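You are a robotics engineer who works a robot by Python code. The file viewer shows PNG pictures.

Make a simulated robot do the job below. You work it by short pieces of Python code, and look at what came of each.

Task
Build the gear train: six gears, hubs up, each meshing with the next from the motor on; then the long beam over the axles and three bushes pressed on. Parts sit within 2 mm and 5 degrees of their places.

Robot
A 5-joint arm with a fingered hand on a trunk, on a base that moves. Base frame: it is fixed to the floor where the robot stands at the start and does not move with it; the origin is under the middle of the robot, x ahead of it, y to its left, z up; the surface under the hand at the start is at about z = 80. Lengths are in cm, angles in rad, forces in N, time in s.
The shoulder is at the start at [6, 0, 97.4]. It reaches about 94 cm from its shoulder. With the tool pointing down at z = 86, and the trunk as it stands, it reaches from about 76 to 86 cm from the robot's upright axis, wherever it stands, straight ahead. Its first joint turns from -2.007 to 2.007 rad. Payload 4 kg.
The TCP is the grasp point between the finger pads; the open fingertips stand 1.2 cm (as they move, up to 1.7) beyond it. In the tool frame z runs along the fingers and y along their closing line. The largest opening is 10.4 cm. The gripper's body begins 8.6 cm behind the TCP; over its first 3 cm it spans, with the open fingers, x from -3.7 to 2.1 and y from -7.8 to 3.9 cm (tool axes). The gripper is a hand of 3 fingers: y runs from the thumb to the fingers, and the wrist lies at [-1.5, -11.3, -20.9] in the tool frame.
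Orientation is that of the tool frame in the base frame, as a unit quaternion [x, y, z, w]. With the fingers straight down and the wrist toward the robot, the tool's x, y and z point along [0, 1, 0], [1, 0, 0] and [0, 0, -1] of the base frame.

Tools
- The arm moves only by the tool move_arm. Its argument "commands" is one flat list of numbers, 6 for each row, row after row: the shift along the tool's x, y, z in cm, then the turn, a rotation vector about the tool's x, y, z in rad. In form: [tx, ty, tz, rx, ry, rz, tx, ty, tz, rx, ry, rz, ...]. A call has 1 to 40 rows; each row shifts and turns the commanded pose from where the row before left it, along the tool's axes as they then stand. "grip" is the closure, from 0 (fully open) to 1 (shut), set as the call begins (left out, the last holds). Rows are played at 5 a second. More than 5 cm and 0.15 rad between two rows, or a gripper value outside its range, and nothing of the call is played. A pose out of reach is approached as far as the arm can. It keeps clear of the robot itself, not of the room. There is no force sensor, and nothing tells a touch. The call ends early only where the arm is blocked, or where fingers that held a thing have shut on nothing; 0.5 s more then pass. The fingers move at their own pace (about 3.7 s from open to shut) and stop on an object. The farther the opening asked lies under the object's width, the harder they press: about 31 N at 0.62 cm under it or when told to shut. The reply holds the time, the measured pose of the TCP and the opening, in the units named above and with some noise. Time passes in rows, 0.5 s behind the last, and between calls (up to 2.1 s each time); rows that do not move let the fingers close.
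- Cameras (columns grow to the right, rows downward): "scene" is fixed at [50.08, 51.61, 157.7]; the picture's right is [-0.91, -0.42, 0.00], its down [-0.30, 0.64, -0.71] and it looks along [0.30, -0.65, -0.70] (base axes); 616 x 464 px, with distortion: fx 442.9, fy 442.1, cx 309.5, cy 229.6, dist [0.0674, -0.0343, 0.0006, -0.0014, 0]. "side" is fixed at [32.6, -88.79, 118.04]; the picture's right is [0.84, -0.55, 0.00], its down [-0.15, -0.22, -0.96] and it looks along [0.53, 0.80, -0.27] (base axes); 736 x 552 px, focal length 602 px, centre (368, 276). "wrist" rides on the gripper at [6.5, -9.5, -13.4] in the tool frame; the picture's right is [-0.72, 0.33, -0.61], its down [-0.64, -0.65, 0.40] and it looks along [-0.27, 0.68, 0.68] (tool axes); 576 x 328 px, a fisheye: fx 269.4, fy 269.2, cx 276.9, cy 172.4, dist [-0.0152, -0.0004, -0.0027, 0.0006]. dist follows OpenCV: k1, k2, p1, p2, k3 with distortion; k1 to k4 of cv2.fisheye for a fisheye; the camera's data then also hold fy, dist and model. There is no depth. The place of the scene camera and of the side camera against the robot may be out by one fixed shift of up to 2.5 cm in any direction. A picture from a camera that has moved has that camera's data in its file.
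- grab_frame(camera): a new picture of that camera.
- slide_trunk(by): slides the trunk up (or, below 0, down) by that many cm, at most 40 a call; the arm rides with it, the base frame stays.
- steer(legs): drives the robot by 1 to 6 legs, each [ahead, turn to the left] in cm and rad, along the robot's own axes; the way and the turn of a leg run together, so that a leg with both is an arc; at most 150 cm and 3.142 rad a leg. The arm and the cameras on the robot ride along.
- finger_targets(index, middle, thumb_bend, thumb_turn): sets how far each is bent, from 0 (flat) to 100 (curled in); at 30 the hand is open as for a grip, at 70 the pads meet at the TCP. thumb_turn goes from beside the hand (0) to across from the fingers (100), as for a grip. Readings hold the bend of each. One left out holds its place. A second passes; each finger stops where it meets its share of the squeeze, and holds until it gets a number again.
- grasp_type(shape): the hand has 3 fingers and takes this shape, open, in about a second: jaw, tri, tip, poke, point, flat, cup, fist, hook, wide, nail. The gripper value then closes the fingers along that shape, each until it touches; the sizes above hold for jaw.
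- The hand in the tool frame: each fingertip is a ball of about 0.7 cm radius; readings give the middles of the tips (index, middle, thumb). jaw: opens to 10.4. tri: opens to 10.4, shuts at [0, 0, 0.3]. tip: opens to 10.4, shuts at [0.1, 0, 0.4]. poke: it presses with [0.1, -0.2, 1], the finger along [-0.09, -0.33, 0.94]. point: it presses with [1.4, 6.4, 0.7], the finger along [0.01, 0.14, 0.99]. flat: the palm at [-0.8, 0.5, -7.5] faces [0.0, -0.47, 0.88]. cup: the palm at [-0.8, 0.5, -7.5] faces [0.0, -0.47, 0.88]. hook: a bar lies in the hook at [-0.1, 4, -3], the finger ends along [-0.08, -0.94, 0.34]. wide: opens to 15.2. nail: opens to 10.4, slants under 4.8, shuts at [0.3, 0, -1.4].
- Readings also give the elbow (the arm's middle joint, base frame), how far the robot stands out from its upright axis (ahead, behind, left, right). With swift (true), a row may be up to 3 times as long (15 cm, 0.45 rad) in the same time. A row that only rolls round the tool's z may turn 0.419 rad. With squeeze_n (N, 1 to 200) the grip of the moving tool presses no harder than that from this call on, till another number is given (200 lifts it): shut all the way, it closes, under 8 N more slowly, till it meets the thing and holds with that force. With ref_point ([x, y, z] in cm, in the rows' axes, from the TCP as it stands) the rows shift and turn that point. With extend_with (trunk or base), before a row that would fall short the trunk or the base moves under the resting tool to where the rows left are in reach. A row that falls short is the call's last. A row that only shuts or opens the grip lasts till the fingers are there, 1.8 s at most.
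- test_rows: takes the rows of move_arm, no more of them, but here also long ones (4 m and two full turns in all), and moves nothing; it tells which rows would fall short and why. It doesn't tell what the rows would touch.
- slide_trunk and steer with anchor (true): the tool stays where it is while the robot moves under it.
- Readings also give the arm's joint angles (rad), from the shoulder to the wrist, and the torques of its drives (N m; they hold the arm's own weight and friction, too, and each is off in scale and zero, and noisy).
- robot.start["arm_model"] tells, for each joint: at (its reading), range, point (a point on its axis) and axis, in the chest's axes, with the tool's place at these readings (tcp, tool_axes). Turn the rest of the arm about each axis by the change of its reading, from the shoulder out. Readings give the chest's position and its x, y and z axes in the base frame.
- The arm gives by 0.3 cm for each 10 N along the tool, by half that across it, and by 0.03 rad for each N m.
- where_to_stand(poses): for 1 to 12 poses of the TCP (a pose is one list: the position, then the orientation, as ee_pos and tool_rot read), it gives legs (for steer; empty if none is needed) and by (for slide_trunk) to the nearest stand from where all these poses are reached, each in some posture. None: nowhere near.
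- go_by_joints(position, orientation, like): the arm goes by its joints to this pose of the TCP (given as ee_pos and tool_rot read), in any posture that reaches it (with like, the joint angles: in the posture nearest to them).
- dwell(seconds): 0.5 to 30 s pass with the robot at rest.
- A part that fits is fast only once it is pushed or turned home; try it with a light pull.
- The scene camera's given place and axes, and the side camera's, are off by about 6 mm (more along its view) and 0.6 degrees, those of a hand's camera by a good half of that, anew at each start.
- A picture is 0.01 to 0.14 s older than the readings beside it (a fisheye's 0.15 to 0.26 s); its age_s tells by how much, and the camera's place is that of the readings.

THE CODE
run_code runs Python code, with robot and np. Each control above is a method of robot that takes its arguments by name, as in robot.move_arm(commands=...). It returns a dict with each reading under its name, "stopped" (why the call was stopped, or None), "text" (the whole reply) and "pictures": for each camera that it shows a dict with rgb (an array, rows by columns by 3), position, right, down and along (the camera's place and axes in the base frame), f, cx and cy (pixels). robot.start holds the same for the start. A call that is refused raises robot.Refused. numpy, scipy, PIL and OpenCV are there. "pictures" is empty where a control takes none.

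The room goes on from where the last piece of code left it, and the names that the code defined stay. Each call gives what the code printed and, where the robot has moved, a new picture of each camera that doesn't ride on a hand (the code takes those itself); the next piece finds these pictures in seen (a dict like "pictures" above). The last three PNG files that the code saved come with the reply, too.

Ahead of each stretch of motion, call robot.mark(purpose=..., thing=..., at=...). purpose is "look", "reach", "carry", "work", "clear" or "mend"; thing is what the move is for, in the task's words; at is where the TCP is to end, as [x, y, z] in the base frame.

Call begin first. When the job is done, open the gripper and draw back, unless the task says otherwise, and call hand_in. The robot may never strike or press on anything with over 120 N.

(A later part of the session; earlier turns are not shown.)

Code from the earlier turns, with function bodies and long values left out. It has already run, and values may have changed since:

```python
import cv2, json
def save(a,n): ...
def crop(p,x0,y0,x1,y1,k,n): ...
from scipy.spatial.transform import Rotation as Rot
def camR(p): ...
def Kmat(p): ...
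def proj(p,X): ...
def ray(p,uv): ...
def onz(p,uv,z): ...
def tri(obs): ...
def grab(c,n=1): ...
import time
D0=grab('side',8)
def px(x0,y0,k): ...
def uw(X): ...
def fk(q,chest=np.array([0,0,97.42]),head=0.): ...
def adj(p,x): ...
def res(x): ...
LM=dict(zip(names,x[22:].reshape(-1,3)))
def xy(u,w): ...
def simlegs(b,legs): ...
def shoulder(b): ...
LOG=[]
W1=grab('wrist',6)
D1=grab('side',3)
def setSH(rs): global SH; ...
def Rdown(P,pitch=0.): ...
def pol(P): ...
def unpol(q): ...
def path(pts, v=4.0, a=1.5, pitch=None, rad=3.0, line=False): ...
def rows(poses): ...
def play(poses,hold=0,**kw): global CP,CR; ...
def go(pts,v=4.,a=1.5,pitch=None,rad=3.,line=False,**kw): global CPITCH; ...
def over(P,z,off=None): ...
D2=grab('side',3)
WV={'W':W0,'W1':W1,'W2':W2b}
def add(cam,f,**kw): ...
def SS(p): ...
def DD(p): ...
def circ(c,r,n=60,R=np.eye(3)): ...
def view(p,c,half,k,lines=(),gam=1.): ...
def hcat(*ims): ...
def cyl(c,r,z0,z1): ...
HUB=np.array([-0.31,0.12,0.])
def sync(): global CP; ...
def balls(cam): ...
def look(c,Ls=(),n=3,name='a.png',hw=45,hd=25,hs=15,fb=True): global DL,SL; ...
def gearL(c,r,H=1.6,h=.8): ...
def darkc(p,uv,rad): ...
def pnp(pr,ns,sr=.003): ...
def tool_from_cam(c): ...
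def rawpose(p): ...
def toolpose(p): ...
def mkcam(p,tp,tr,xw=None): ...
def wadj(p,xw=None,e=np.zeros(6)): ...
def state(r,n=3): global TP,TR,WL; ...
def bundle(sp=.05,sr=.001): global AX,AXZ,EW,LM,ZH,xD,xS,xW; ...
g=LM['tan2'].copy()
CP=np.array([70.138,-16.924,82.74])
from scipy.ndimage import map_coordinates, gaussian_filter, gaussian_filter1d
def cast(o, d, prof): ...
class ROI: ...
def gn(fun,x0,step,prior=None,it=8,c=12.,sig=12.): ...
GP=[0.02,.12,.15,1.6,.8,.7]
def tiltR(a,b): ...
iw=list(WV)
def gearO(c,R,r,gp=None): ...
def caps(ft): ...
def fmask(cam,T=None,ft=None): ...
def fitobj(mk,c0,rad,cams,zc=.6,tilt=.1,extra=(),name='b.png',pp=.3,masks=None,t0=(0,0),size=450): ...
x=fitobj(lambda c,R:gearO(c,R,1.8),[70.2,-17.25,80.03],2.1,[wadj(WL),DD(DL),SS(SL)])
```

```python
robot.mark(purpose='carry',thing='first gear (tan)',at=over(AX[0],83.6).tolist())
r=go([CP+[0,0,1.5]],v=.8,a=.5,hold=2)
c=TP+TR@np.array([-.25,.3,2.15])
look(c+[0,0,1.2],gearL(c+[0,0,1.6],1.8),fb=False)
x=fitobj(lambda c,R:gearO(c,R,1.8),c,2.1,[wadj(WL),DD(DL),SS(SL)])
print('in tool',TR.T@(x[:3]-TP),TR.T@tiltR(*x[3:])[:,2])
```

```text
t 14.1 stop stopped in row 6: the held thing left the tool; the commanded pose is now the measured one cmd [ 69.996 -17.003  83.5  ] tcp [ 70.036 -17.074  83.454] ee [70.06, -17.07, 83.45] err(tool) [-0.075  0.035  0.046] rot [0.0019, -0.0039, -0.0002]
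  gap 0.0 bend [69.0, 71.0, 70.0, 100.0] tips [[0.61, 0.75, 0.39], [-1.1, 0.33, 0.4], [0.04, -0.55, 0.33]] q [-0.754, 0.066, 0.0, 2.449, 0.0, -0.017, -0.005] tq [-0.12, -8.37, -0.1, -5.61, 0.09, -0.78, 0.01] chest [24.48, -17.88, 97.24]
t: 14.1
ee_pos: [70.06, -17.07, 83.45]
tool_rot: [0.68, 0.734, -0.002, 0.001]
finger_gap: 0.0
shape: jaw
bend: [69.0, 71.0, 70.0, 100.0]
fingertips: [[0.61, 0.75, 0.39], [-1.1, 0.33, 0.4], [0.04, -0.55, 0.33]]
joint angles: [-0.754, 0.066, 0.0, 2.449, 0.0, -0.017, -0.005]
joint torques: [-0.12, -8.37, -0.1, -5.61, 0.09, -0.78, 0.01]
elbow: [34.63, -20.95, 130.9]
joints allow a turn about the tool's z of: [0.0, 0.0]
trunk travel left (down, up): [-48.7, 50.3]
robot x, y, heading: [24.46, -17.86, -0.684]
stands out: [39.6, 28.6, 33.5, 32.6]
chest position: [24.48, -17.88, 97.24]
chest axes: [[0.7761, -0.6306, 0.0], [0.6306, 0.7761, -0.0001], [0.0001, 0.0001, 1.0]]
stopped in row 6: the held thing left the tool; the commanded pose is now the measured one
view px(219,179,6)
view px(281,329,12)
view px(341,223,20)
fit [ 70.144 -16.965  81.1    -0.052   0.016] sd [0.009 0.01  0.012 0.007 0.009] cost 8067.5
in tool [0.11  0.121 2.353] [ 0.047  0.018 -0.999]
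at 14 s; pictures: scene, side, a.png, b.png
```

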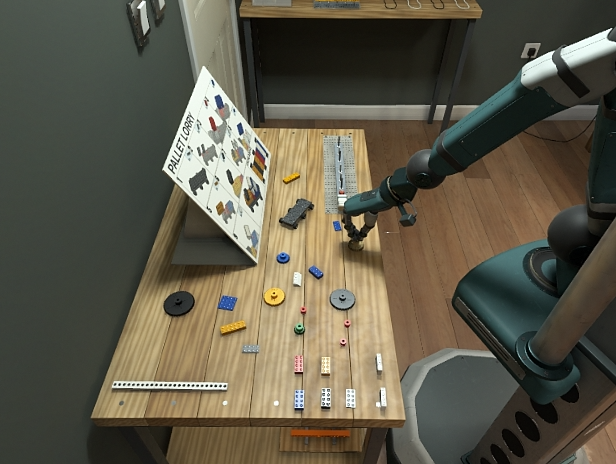

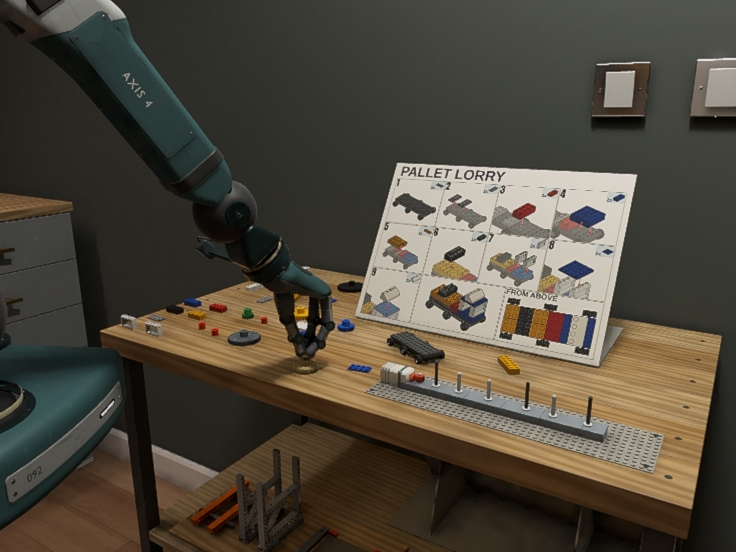

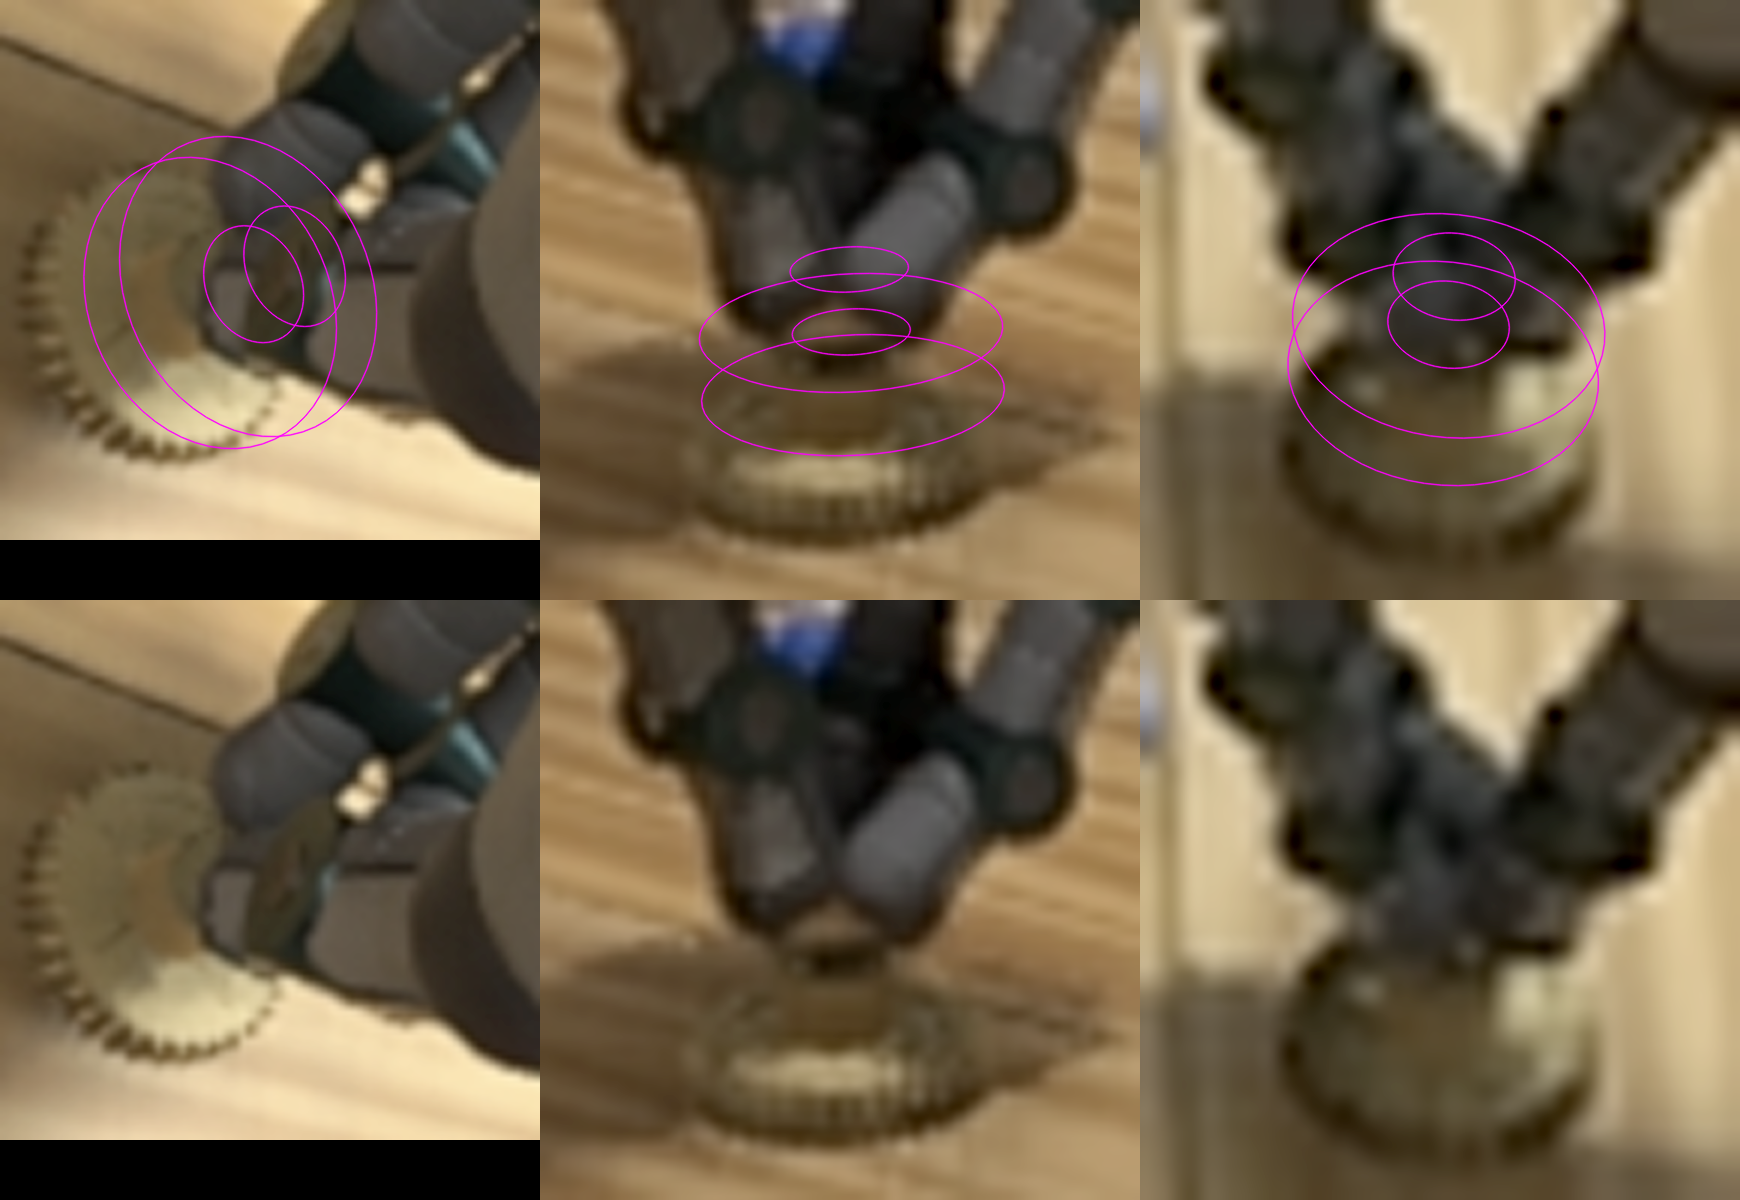

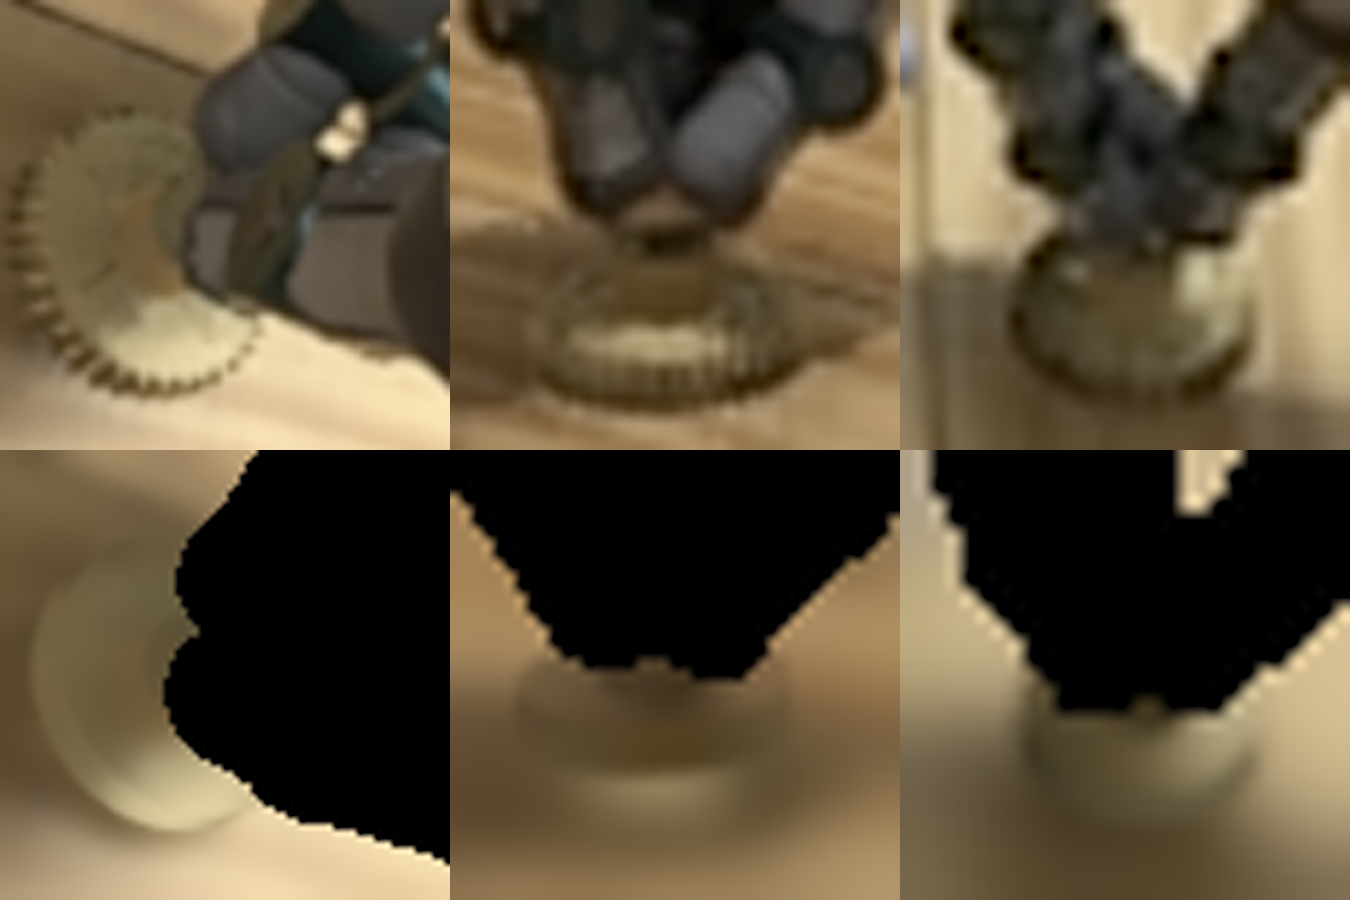

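```python
CP,CR=TP.copy(),TR.copy()
x=fitobj(lambda c,R:gearO(c,R,1.8),[70.14,-17.3,80.02],2.1,[wadj(WL),DD(DL),SS(SL)],tilt=.002,pp=[.3,.3,.02]); g=x[:3].copy()
Dc=DD(DL)
lev=[(np.array([TP+TR@np.array([-.3,y,z]) for y in(-2,2)]),(255,255,0)) for z in (1.,1.2)]
a=view(Dc,TP-[0,0,.5],25,18,balls(Dc)+lev+gearL(g+[0,0,1.6],1.8),gam=.6)
tp1,tr1=wadj(W1,None,EW[1])['T']; 
b=view(DD(D1),tp1+tr1@np.array([-1.12,5.87,.32]),14,16,gam=.45); c_=view(DD(D1),tp1+tr1@np.array([0,-5.93,.08]),14,16,gam=.45)
save(hcat(a,np.vstack([b,c_])),'a.png')
```

```text
fit [ 70.274 -17.173  80.018  -0.005   0.005] sd [0.004 0.005 0.005 0.002 0.002] cost 6364.8
view px(279,326,18)
view px(518,248,16)
view px(379,239,16)
at 14 s; pictures: b.png, a.png
```

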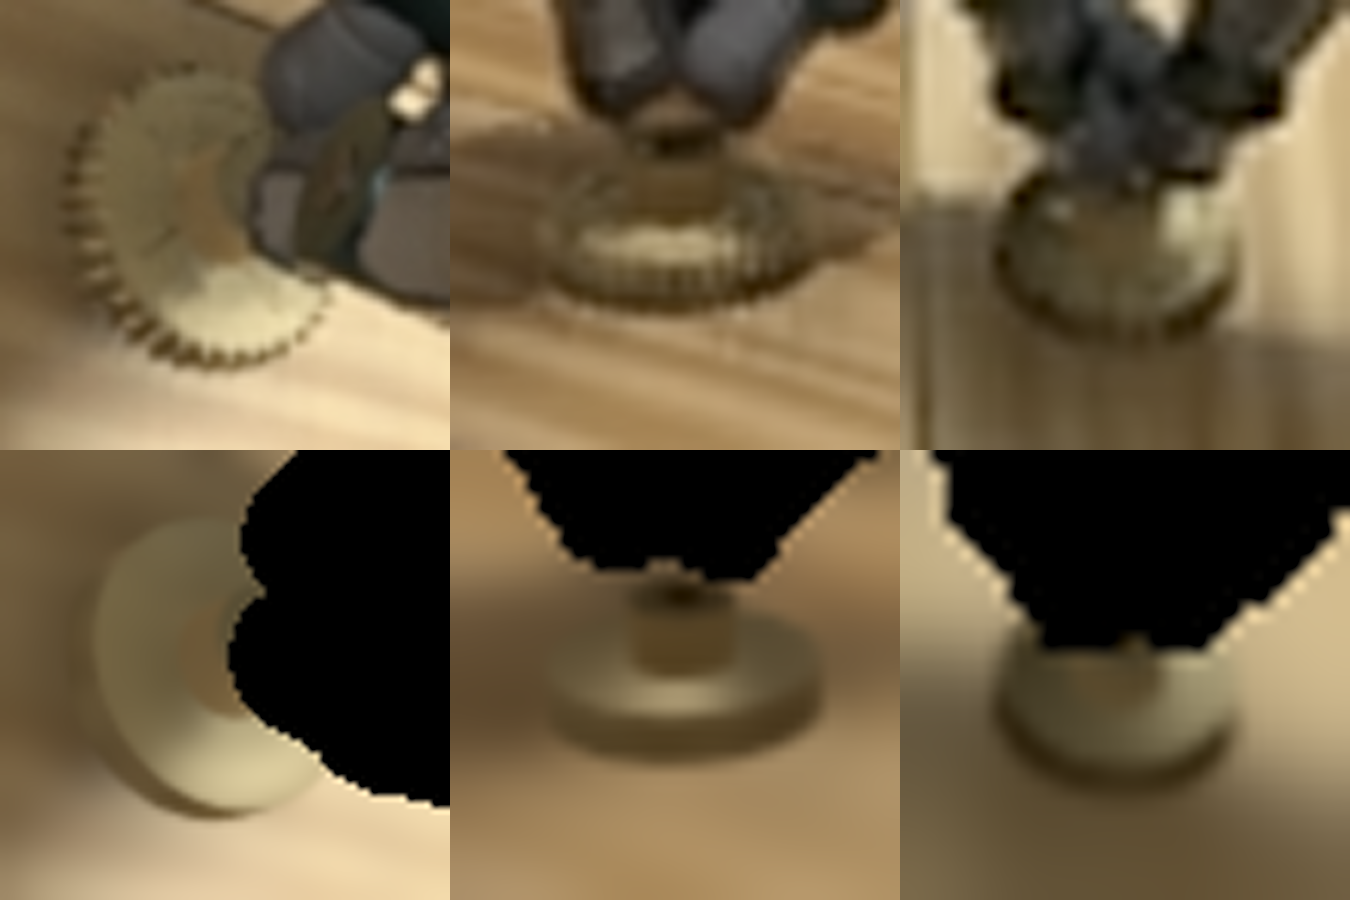

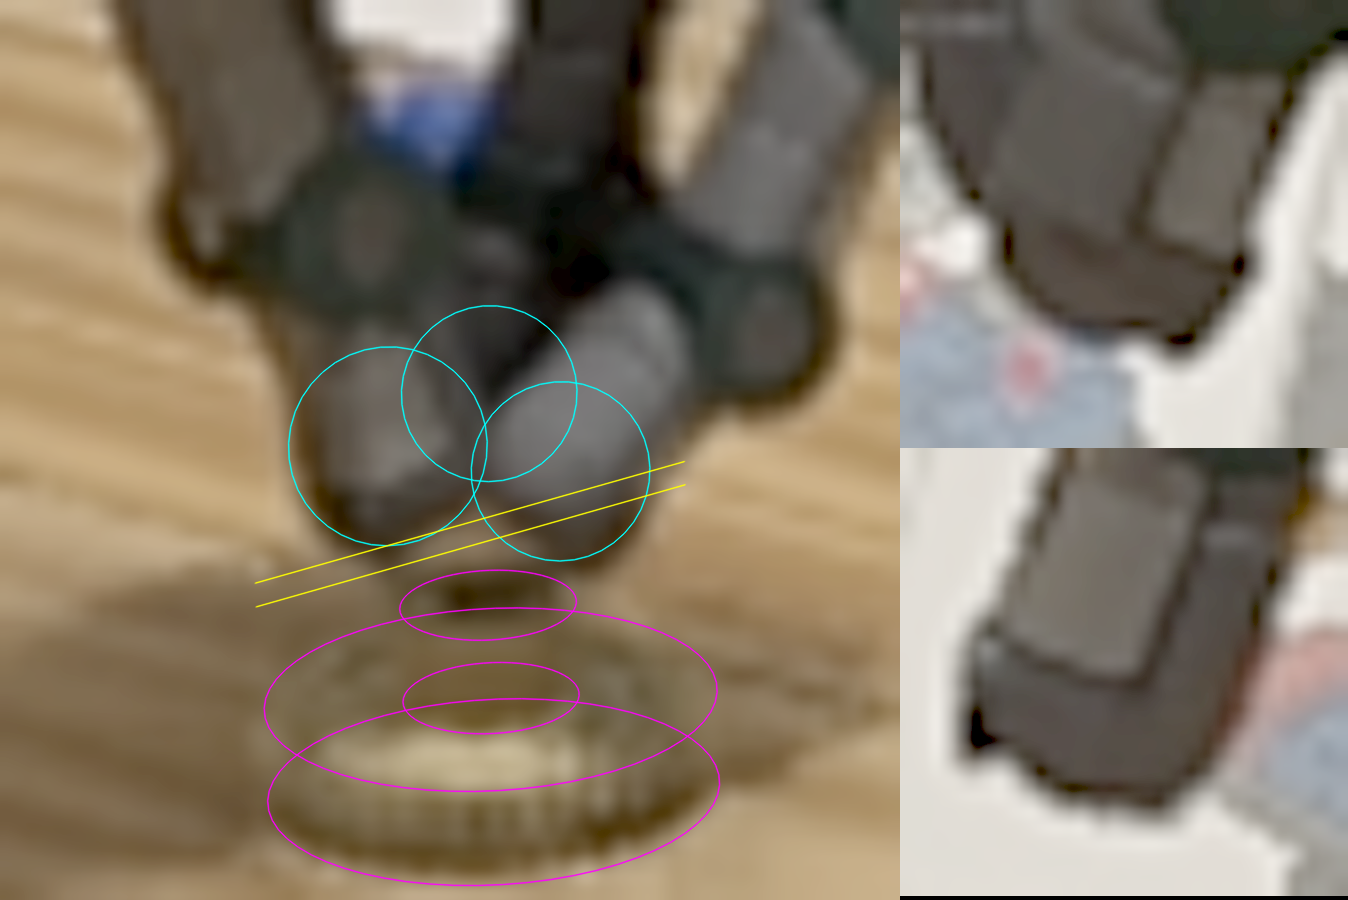

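```python
PIT=0.045
def over(P,z,off=None,pitch=None):
    off=HUB if off is None else np.array(off); pitch=PIT if pitch is None else pitch
    T=np.array([P[0],P[1],z])
    for _ in range(3):
        d=Rdown(T,pitch)@off; T=np.array([P[0]-d[0],P[1]-d[1],z])
    return T
print(Rdown(CP,PIT))
HUB=np.array([-0.27,0.12,0.4]); g=np.array([70.18,-17.2,80.02])
robot.mark(purpose='mend',thing='first gear (tan)',at=over(g,81.9).tolist())
r=go([over(g,82.9)],v=.3,a=.2,pitch=PIT,grip=0.87,hold=2)
r=go([over(g,82.0)],v=.4,a=.3,hold=2)
look(g+[0,0,1.3],gearL(g+[0,0,1.6],1.8))
```

```text
[[-0.074  0.996  0.045]
 [ 0.997  0.074  0.003]
 [ 0.     0.045 -0.999]]
t 15.5 stop None cmd [ 70.022 -16.941  82.9  ] tcp [ 69.956 -16.997  82.874] ee [69.94, -16.99, 82.85] err(tool) [-0.05  -0.071  0.023] rot [-0.0012, 0.0004, 0.004]
  gap 1.12 bend [65.0, 65.0, 66.0, 100.0] tips [[0.61, 1.35, 0.42], [-1.27, 1.37, 0.42], [-0.04, -1.54, 0.3]] q [-0.757, 0.073, 0.0, 2.489, 0.0, -0.112, 0.002] tq [-0.2, -8.66, -0.25, -5.32, 0.05, -0.76, 0.02] chest [24.48, -17.88, 97.24]
t 16.8 stop None cmd [ 70.022 -16.941  82.   ] tcp [ 69.976 -16.922  82.101] ee [69.96, -16.92, 82.11] err(tool) [ 0.023 -0.039 -0.103] rot [-0.0011, 0.0009, 0.0024]
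  gap 1.12 bend [65.0, 65.0, 66.0, 100.0] tips [[0.61, 1.35, 0.42], [-1.27, 1.37, 0.42], [-0.04, -1.54, 0.3]] q [-0.759, 0.099, 0.0, 2.492, 0.0, -0.141, 0.002] tq [-0.21, -8.95, 0.0, -5.04, 0.08, -0.74, 0.05] chest [24.49, -17.88, 97.24]
view px(220,181,6)
view px(280,336,12)
view px(341,227,20)
at 17 s; pictures: scene, side, a.png
```

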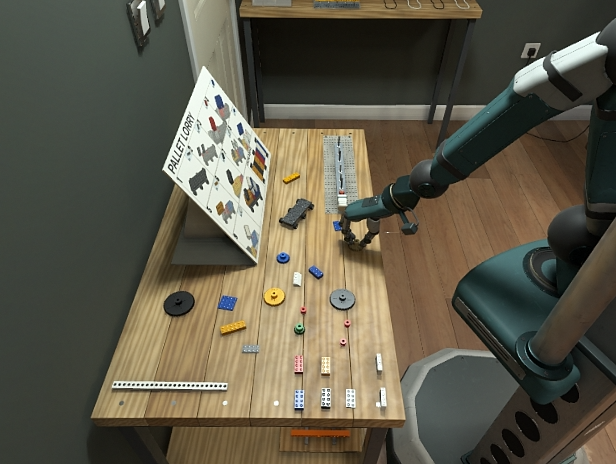

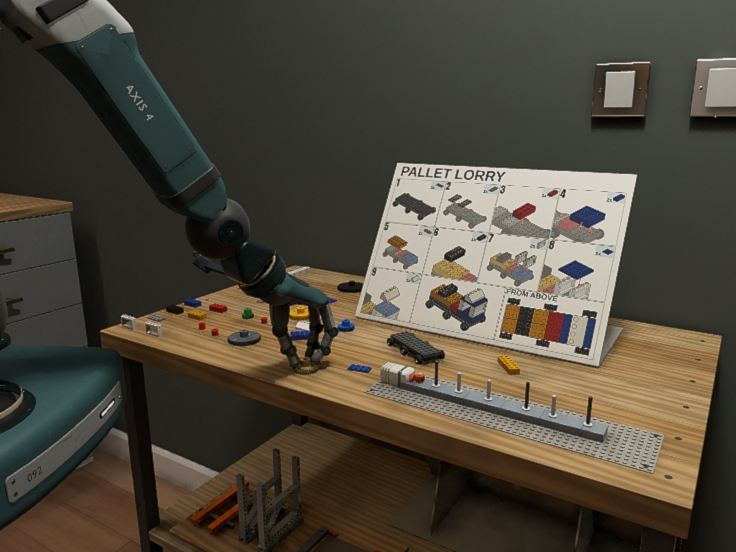

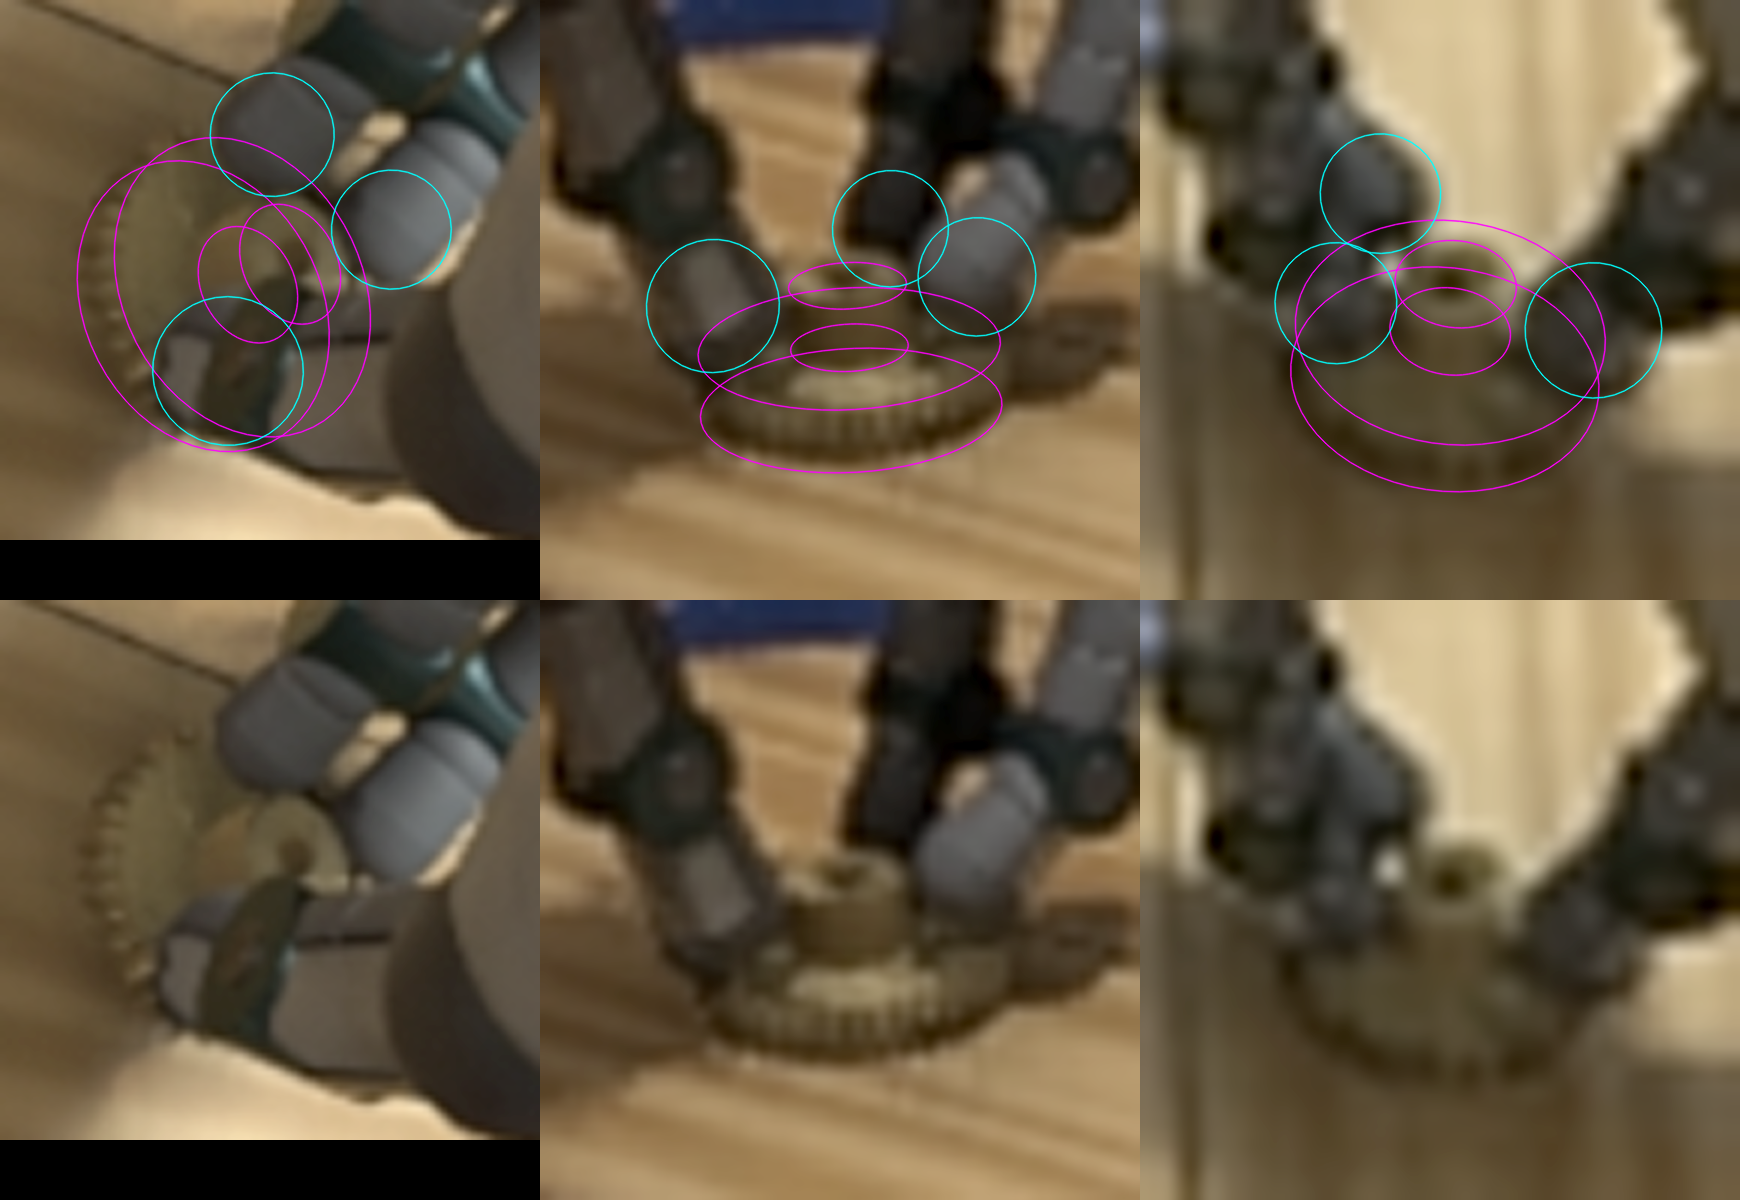

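```python
ft0=np.array(LOG[-1]['fingertips'])
for i in range(3):
    r=go([CP+[0.05 if i==0 else 0,0,-.15]],hold=1)
    d=np.array(r['fingertips'])-ft0; print(d.round(2).tolist())
    if abs(d).max()>.015: break
look(g+[0,0,1.3],gearL(g+[0,0,1.6],1.8))
```

```text
t 17.4 stop None cmd [ 70.072 -16.941  81.85 ] tcp [ 70.037 -16.881  81.989] ee [70.03, -16.83, 82.0] err(tool) [ 0.063 -0.024 -0.14 ] rot [-0.0021, 0.0011, 0.003]
  gap 1.12 bend [65.0, 65.0, 66.0, 100.0] tips [[0.61, 1.35, 0.42], [-1.27, 1.37, 0.42], [-0.04, -1.54, 0.3]] q [-0.757, 0.105, 0.0, 2.492, 0.0, -0.147, 0.002] tq [-0.63, -8.97, -0.25, -4.56, 0.04, -0.62, 0.04] chest [24.48, -17.88, 97.24]
[[0.0, 0.0, 0.0], [0.0, 0.0, 0.0], [0.0, 0.0, 0.0]]
t 18.3 stop None cmd [ 70.072 -16.941  81.7  ] tcp [ 70.029 -16.881  81.959] ee [70.02, -16.83, 81.97] err(tool) [ 0.064 -0.026 -0.26 ] rot [-0.002, 0.0011, 0.0029]
  gap 1.41 bend [65.0, 65.0, 65.0, 100.0] tips [[0.52, 1.4, 0.33], [-1.08, 1.42, 0.44], [-0.04, -1.54, 0.3]] q [-0.757, 0.106, 0.0, 2.492, 0.0, -0.148, 0.002] tq [0.01, -7.76, -0.1, -4.39, 0.1, -0.45, 0.0] chest [24.47, -17.88, 97.24]
[[-0.09, 0.05, -0.09], [0.19, 0.05, 0.02], [0.0, 0.0, 0.0]]
view px(222,181,6)
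view px(280,336,12)
view px(341,227,20)
at 18 s; pictures: scene, side, a.png
```

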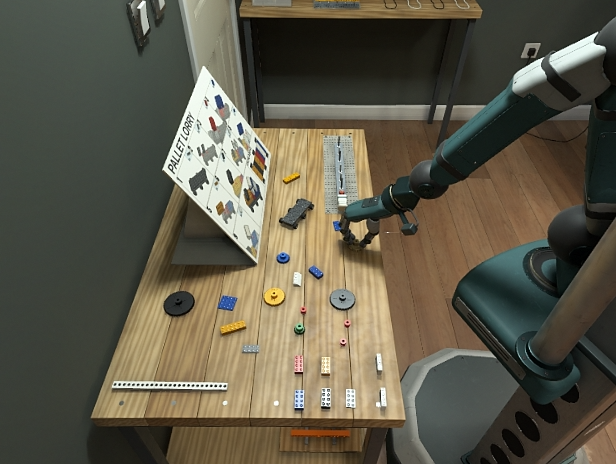

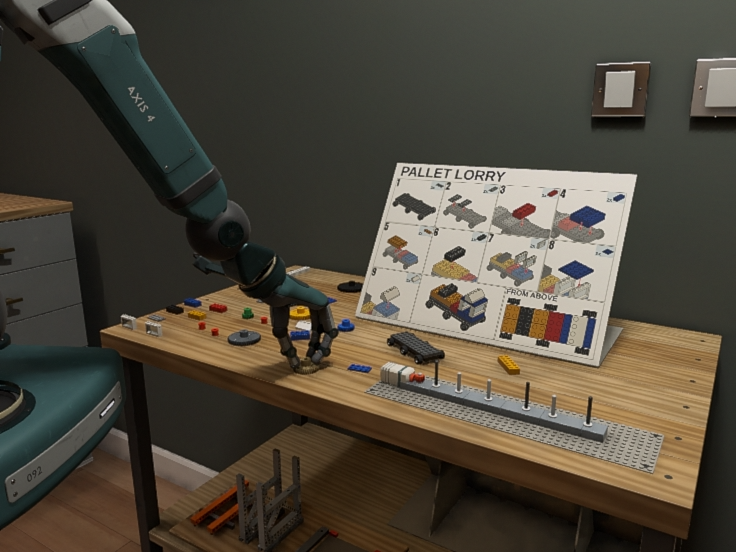

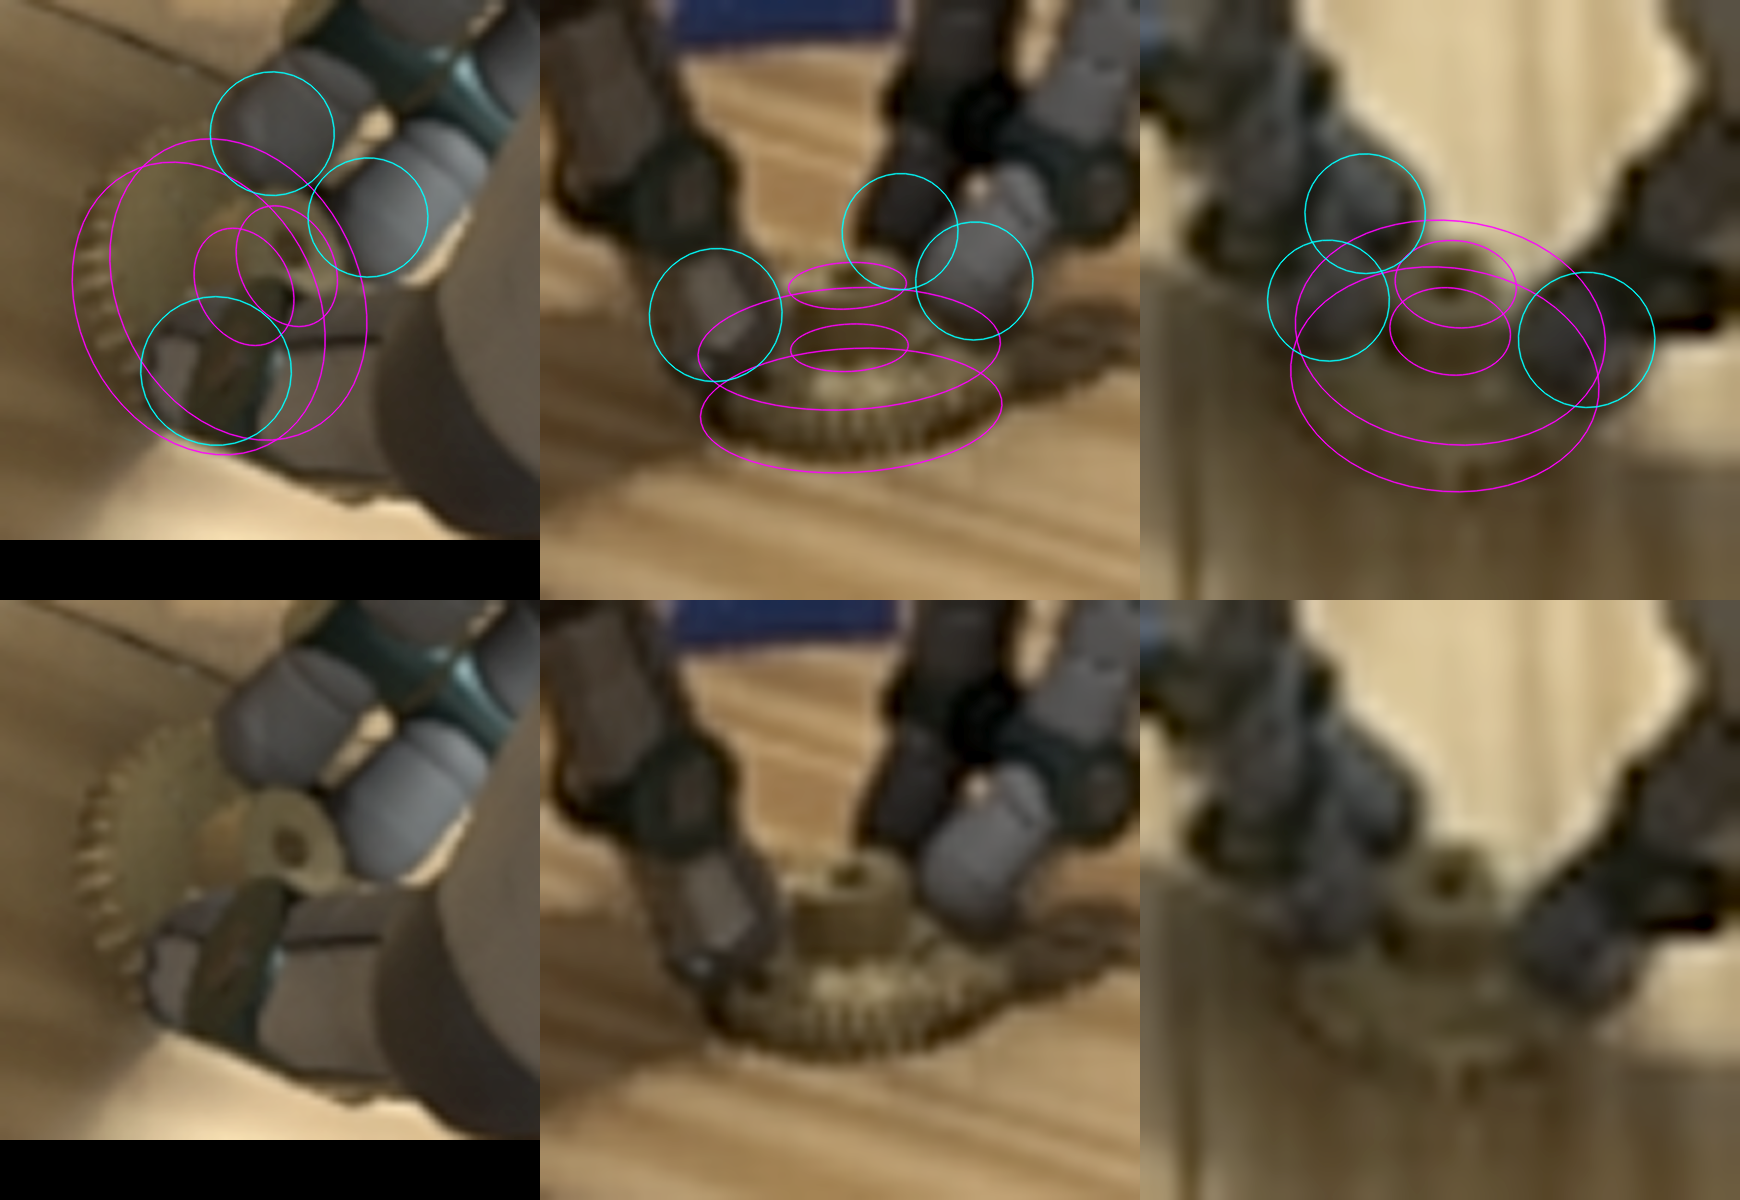

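```python
r=go([CP+[0,0,.08]],grip=1.0,squeeze_n=6,hold=5)
look(g+[0,0,1.3],gearL(g+[0,0,1.6],1.8))
```

```text
t 20.0 stop None cmd [ 70.072 -16.941  81.78 ] tcp [ 69.89  -16.967  82.069] ee [69.88, -16.94, 82.11] err(tool) [-0.012 -0.17  -0.296] rot [-0.0005, 0.0009, 0.004]
  gap 0.93 bend [68.0, 69.0, 65.0, 100.0] tips [[0.59, 1.15, 0.37], [-1.11, 0.86, 0.38], [-0.16, -1.37, 0.28]] q [-0.757, 0.103, 0.0, 2.492, 0.0, -0.145, 0.002] tq [-0.11, -7.63, -0.18, -4.36, 0.03, -0.49, -0.01] chest [24.46, -17.88, 97.24]
view px(221,179,6)
view px(280,336,12)
view px(341,227,20)
at 20 s; pictures: scene, side, a.png
```

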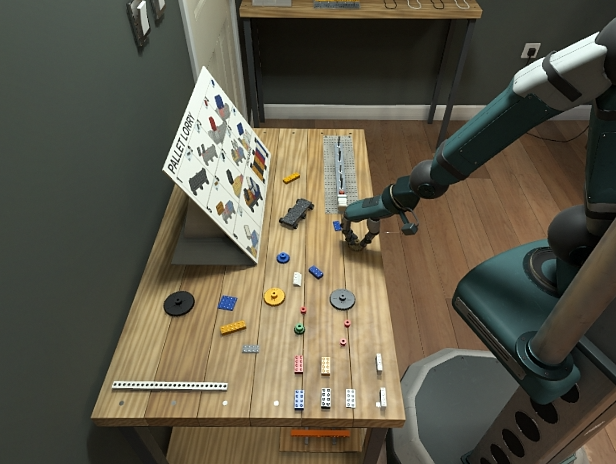

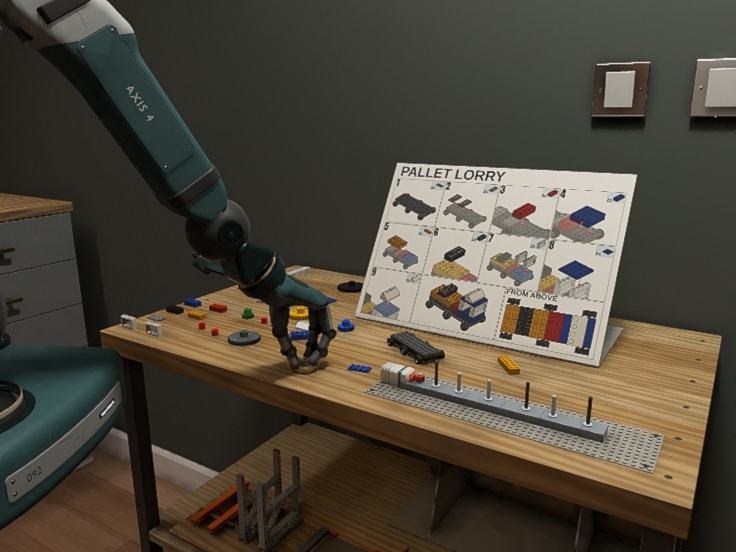

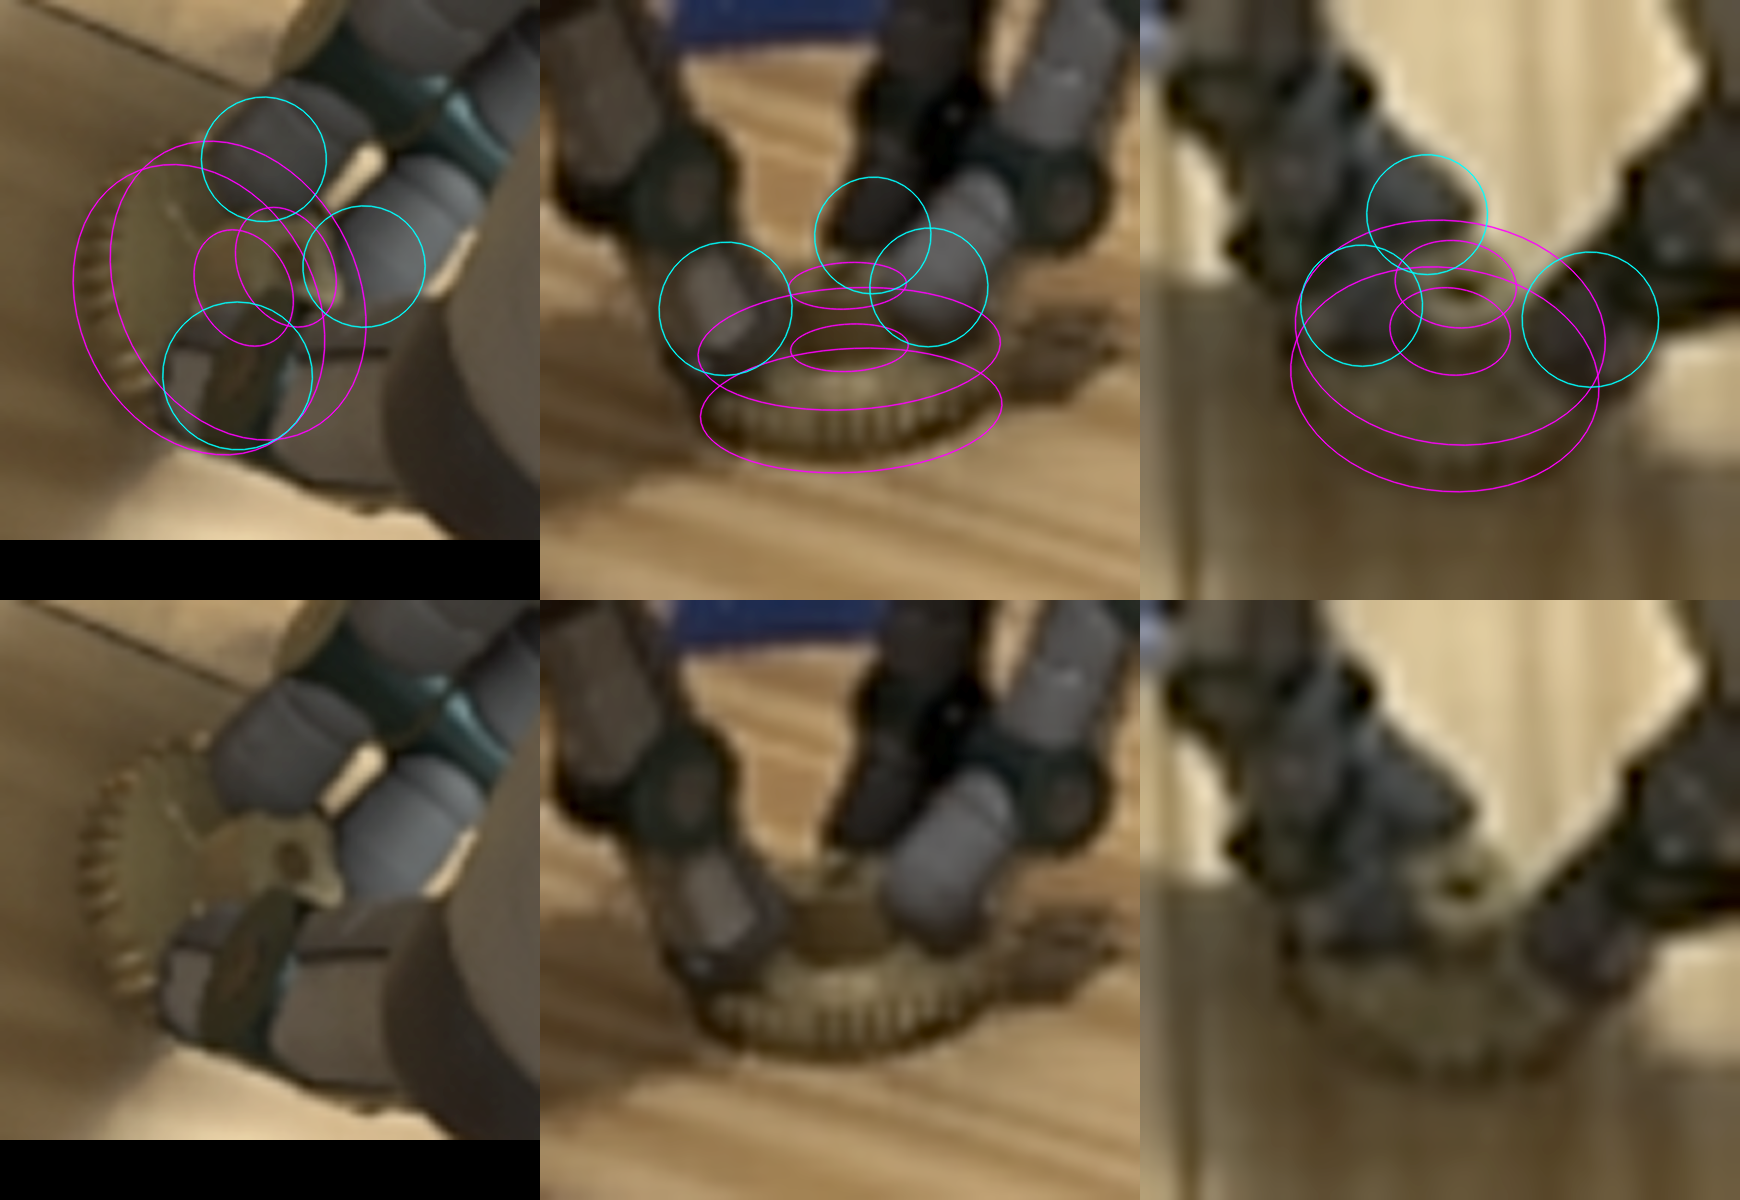

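```python
robot.mark(purpose='carry',thing='first gear (tan)',at=over(AX[0],83.6).tolist())
r=go([CP+[0,0,1.2]],v=.3,a=.2,hold=2)
c=TP+TR@np.array([-.27,-.05,2.0])
look(c+[0,0,1.2],gearL(c+[0,0,1.6],1.8),fb=False)
```

```text
t 21.7 stop None cmd [ 70.072 -16.941  82.98 ] tcp [ 70.098 -16.948  83.019] ee [70.11, -16.93, 83.02] err(tool) [-0.008  0.027 -0.038] rot [-0.0016, 0.0015, 0.0033]
  gap 0.81 bend [68.0, 69.0, 66.0, 100.0] tips [[0.62, 0.97, 0.46], [-1.14, 0.9, 0.35], [0.04, -1.25, 0.3]] q [-0.757, 0.073, 0.0, 2.484, 0.0, -0.108, 0.002] tq [-0.32, -8.28, -0.22, -5.39, 0.07, -0.72, 0.04] chest [24.49, -17.88, 97.24]
view px(219,182,6)
view px(280,330,12)
view px(342,224,20)
at 22 s; pictures: scene, side, a.png
```

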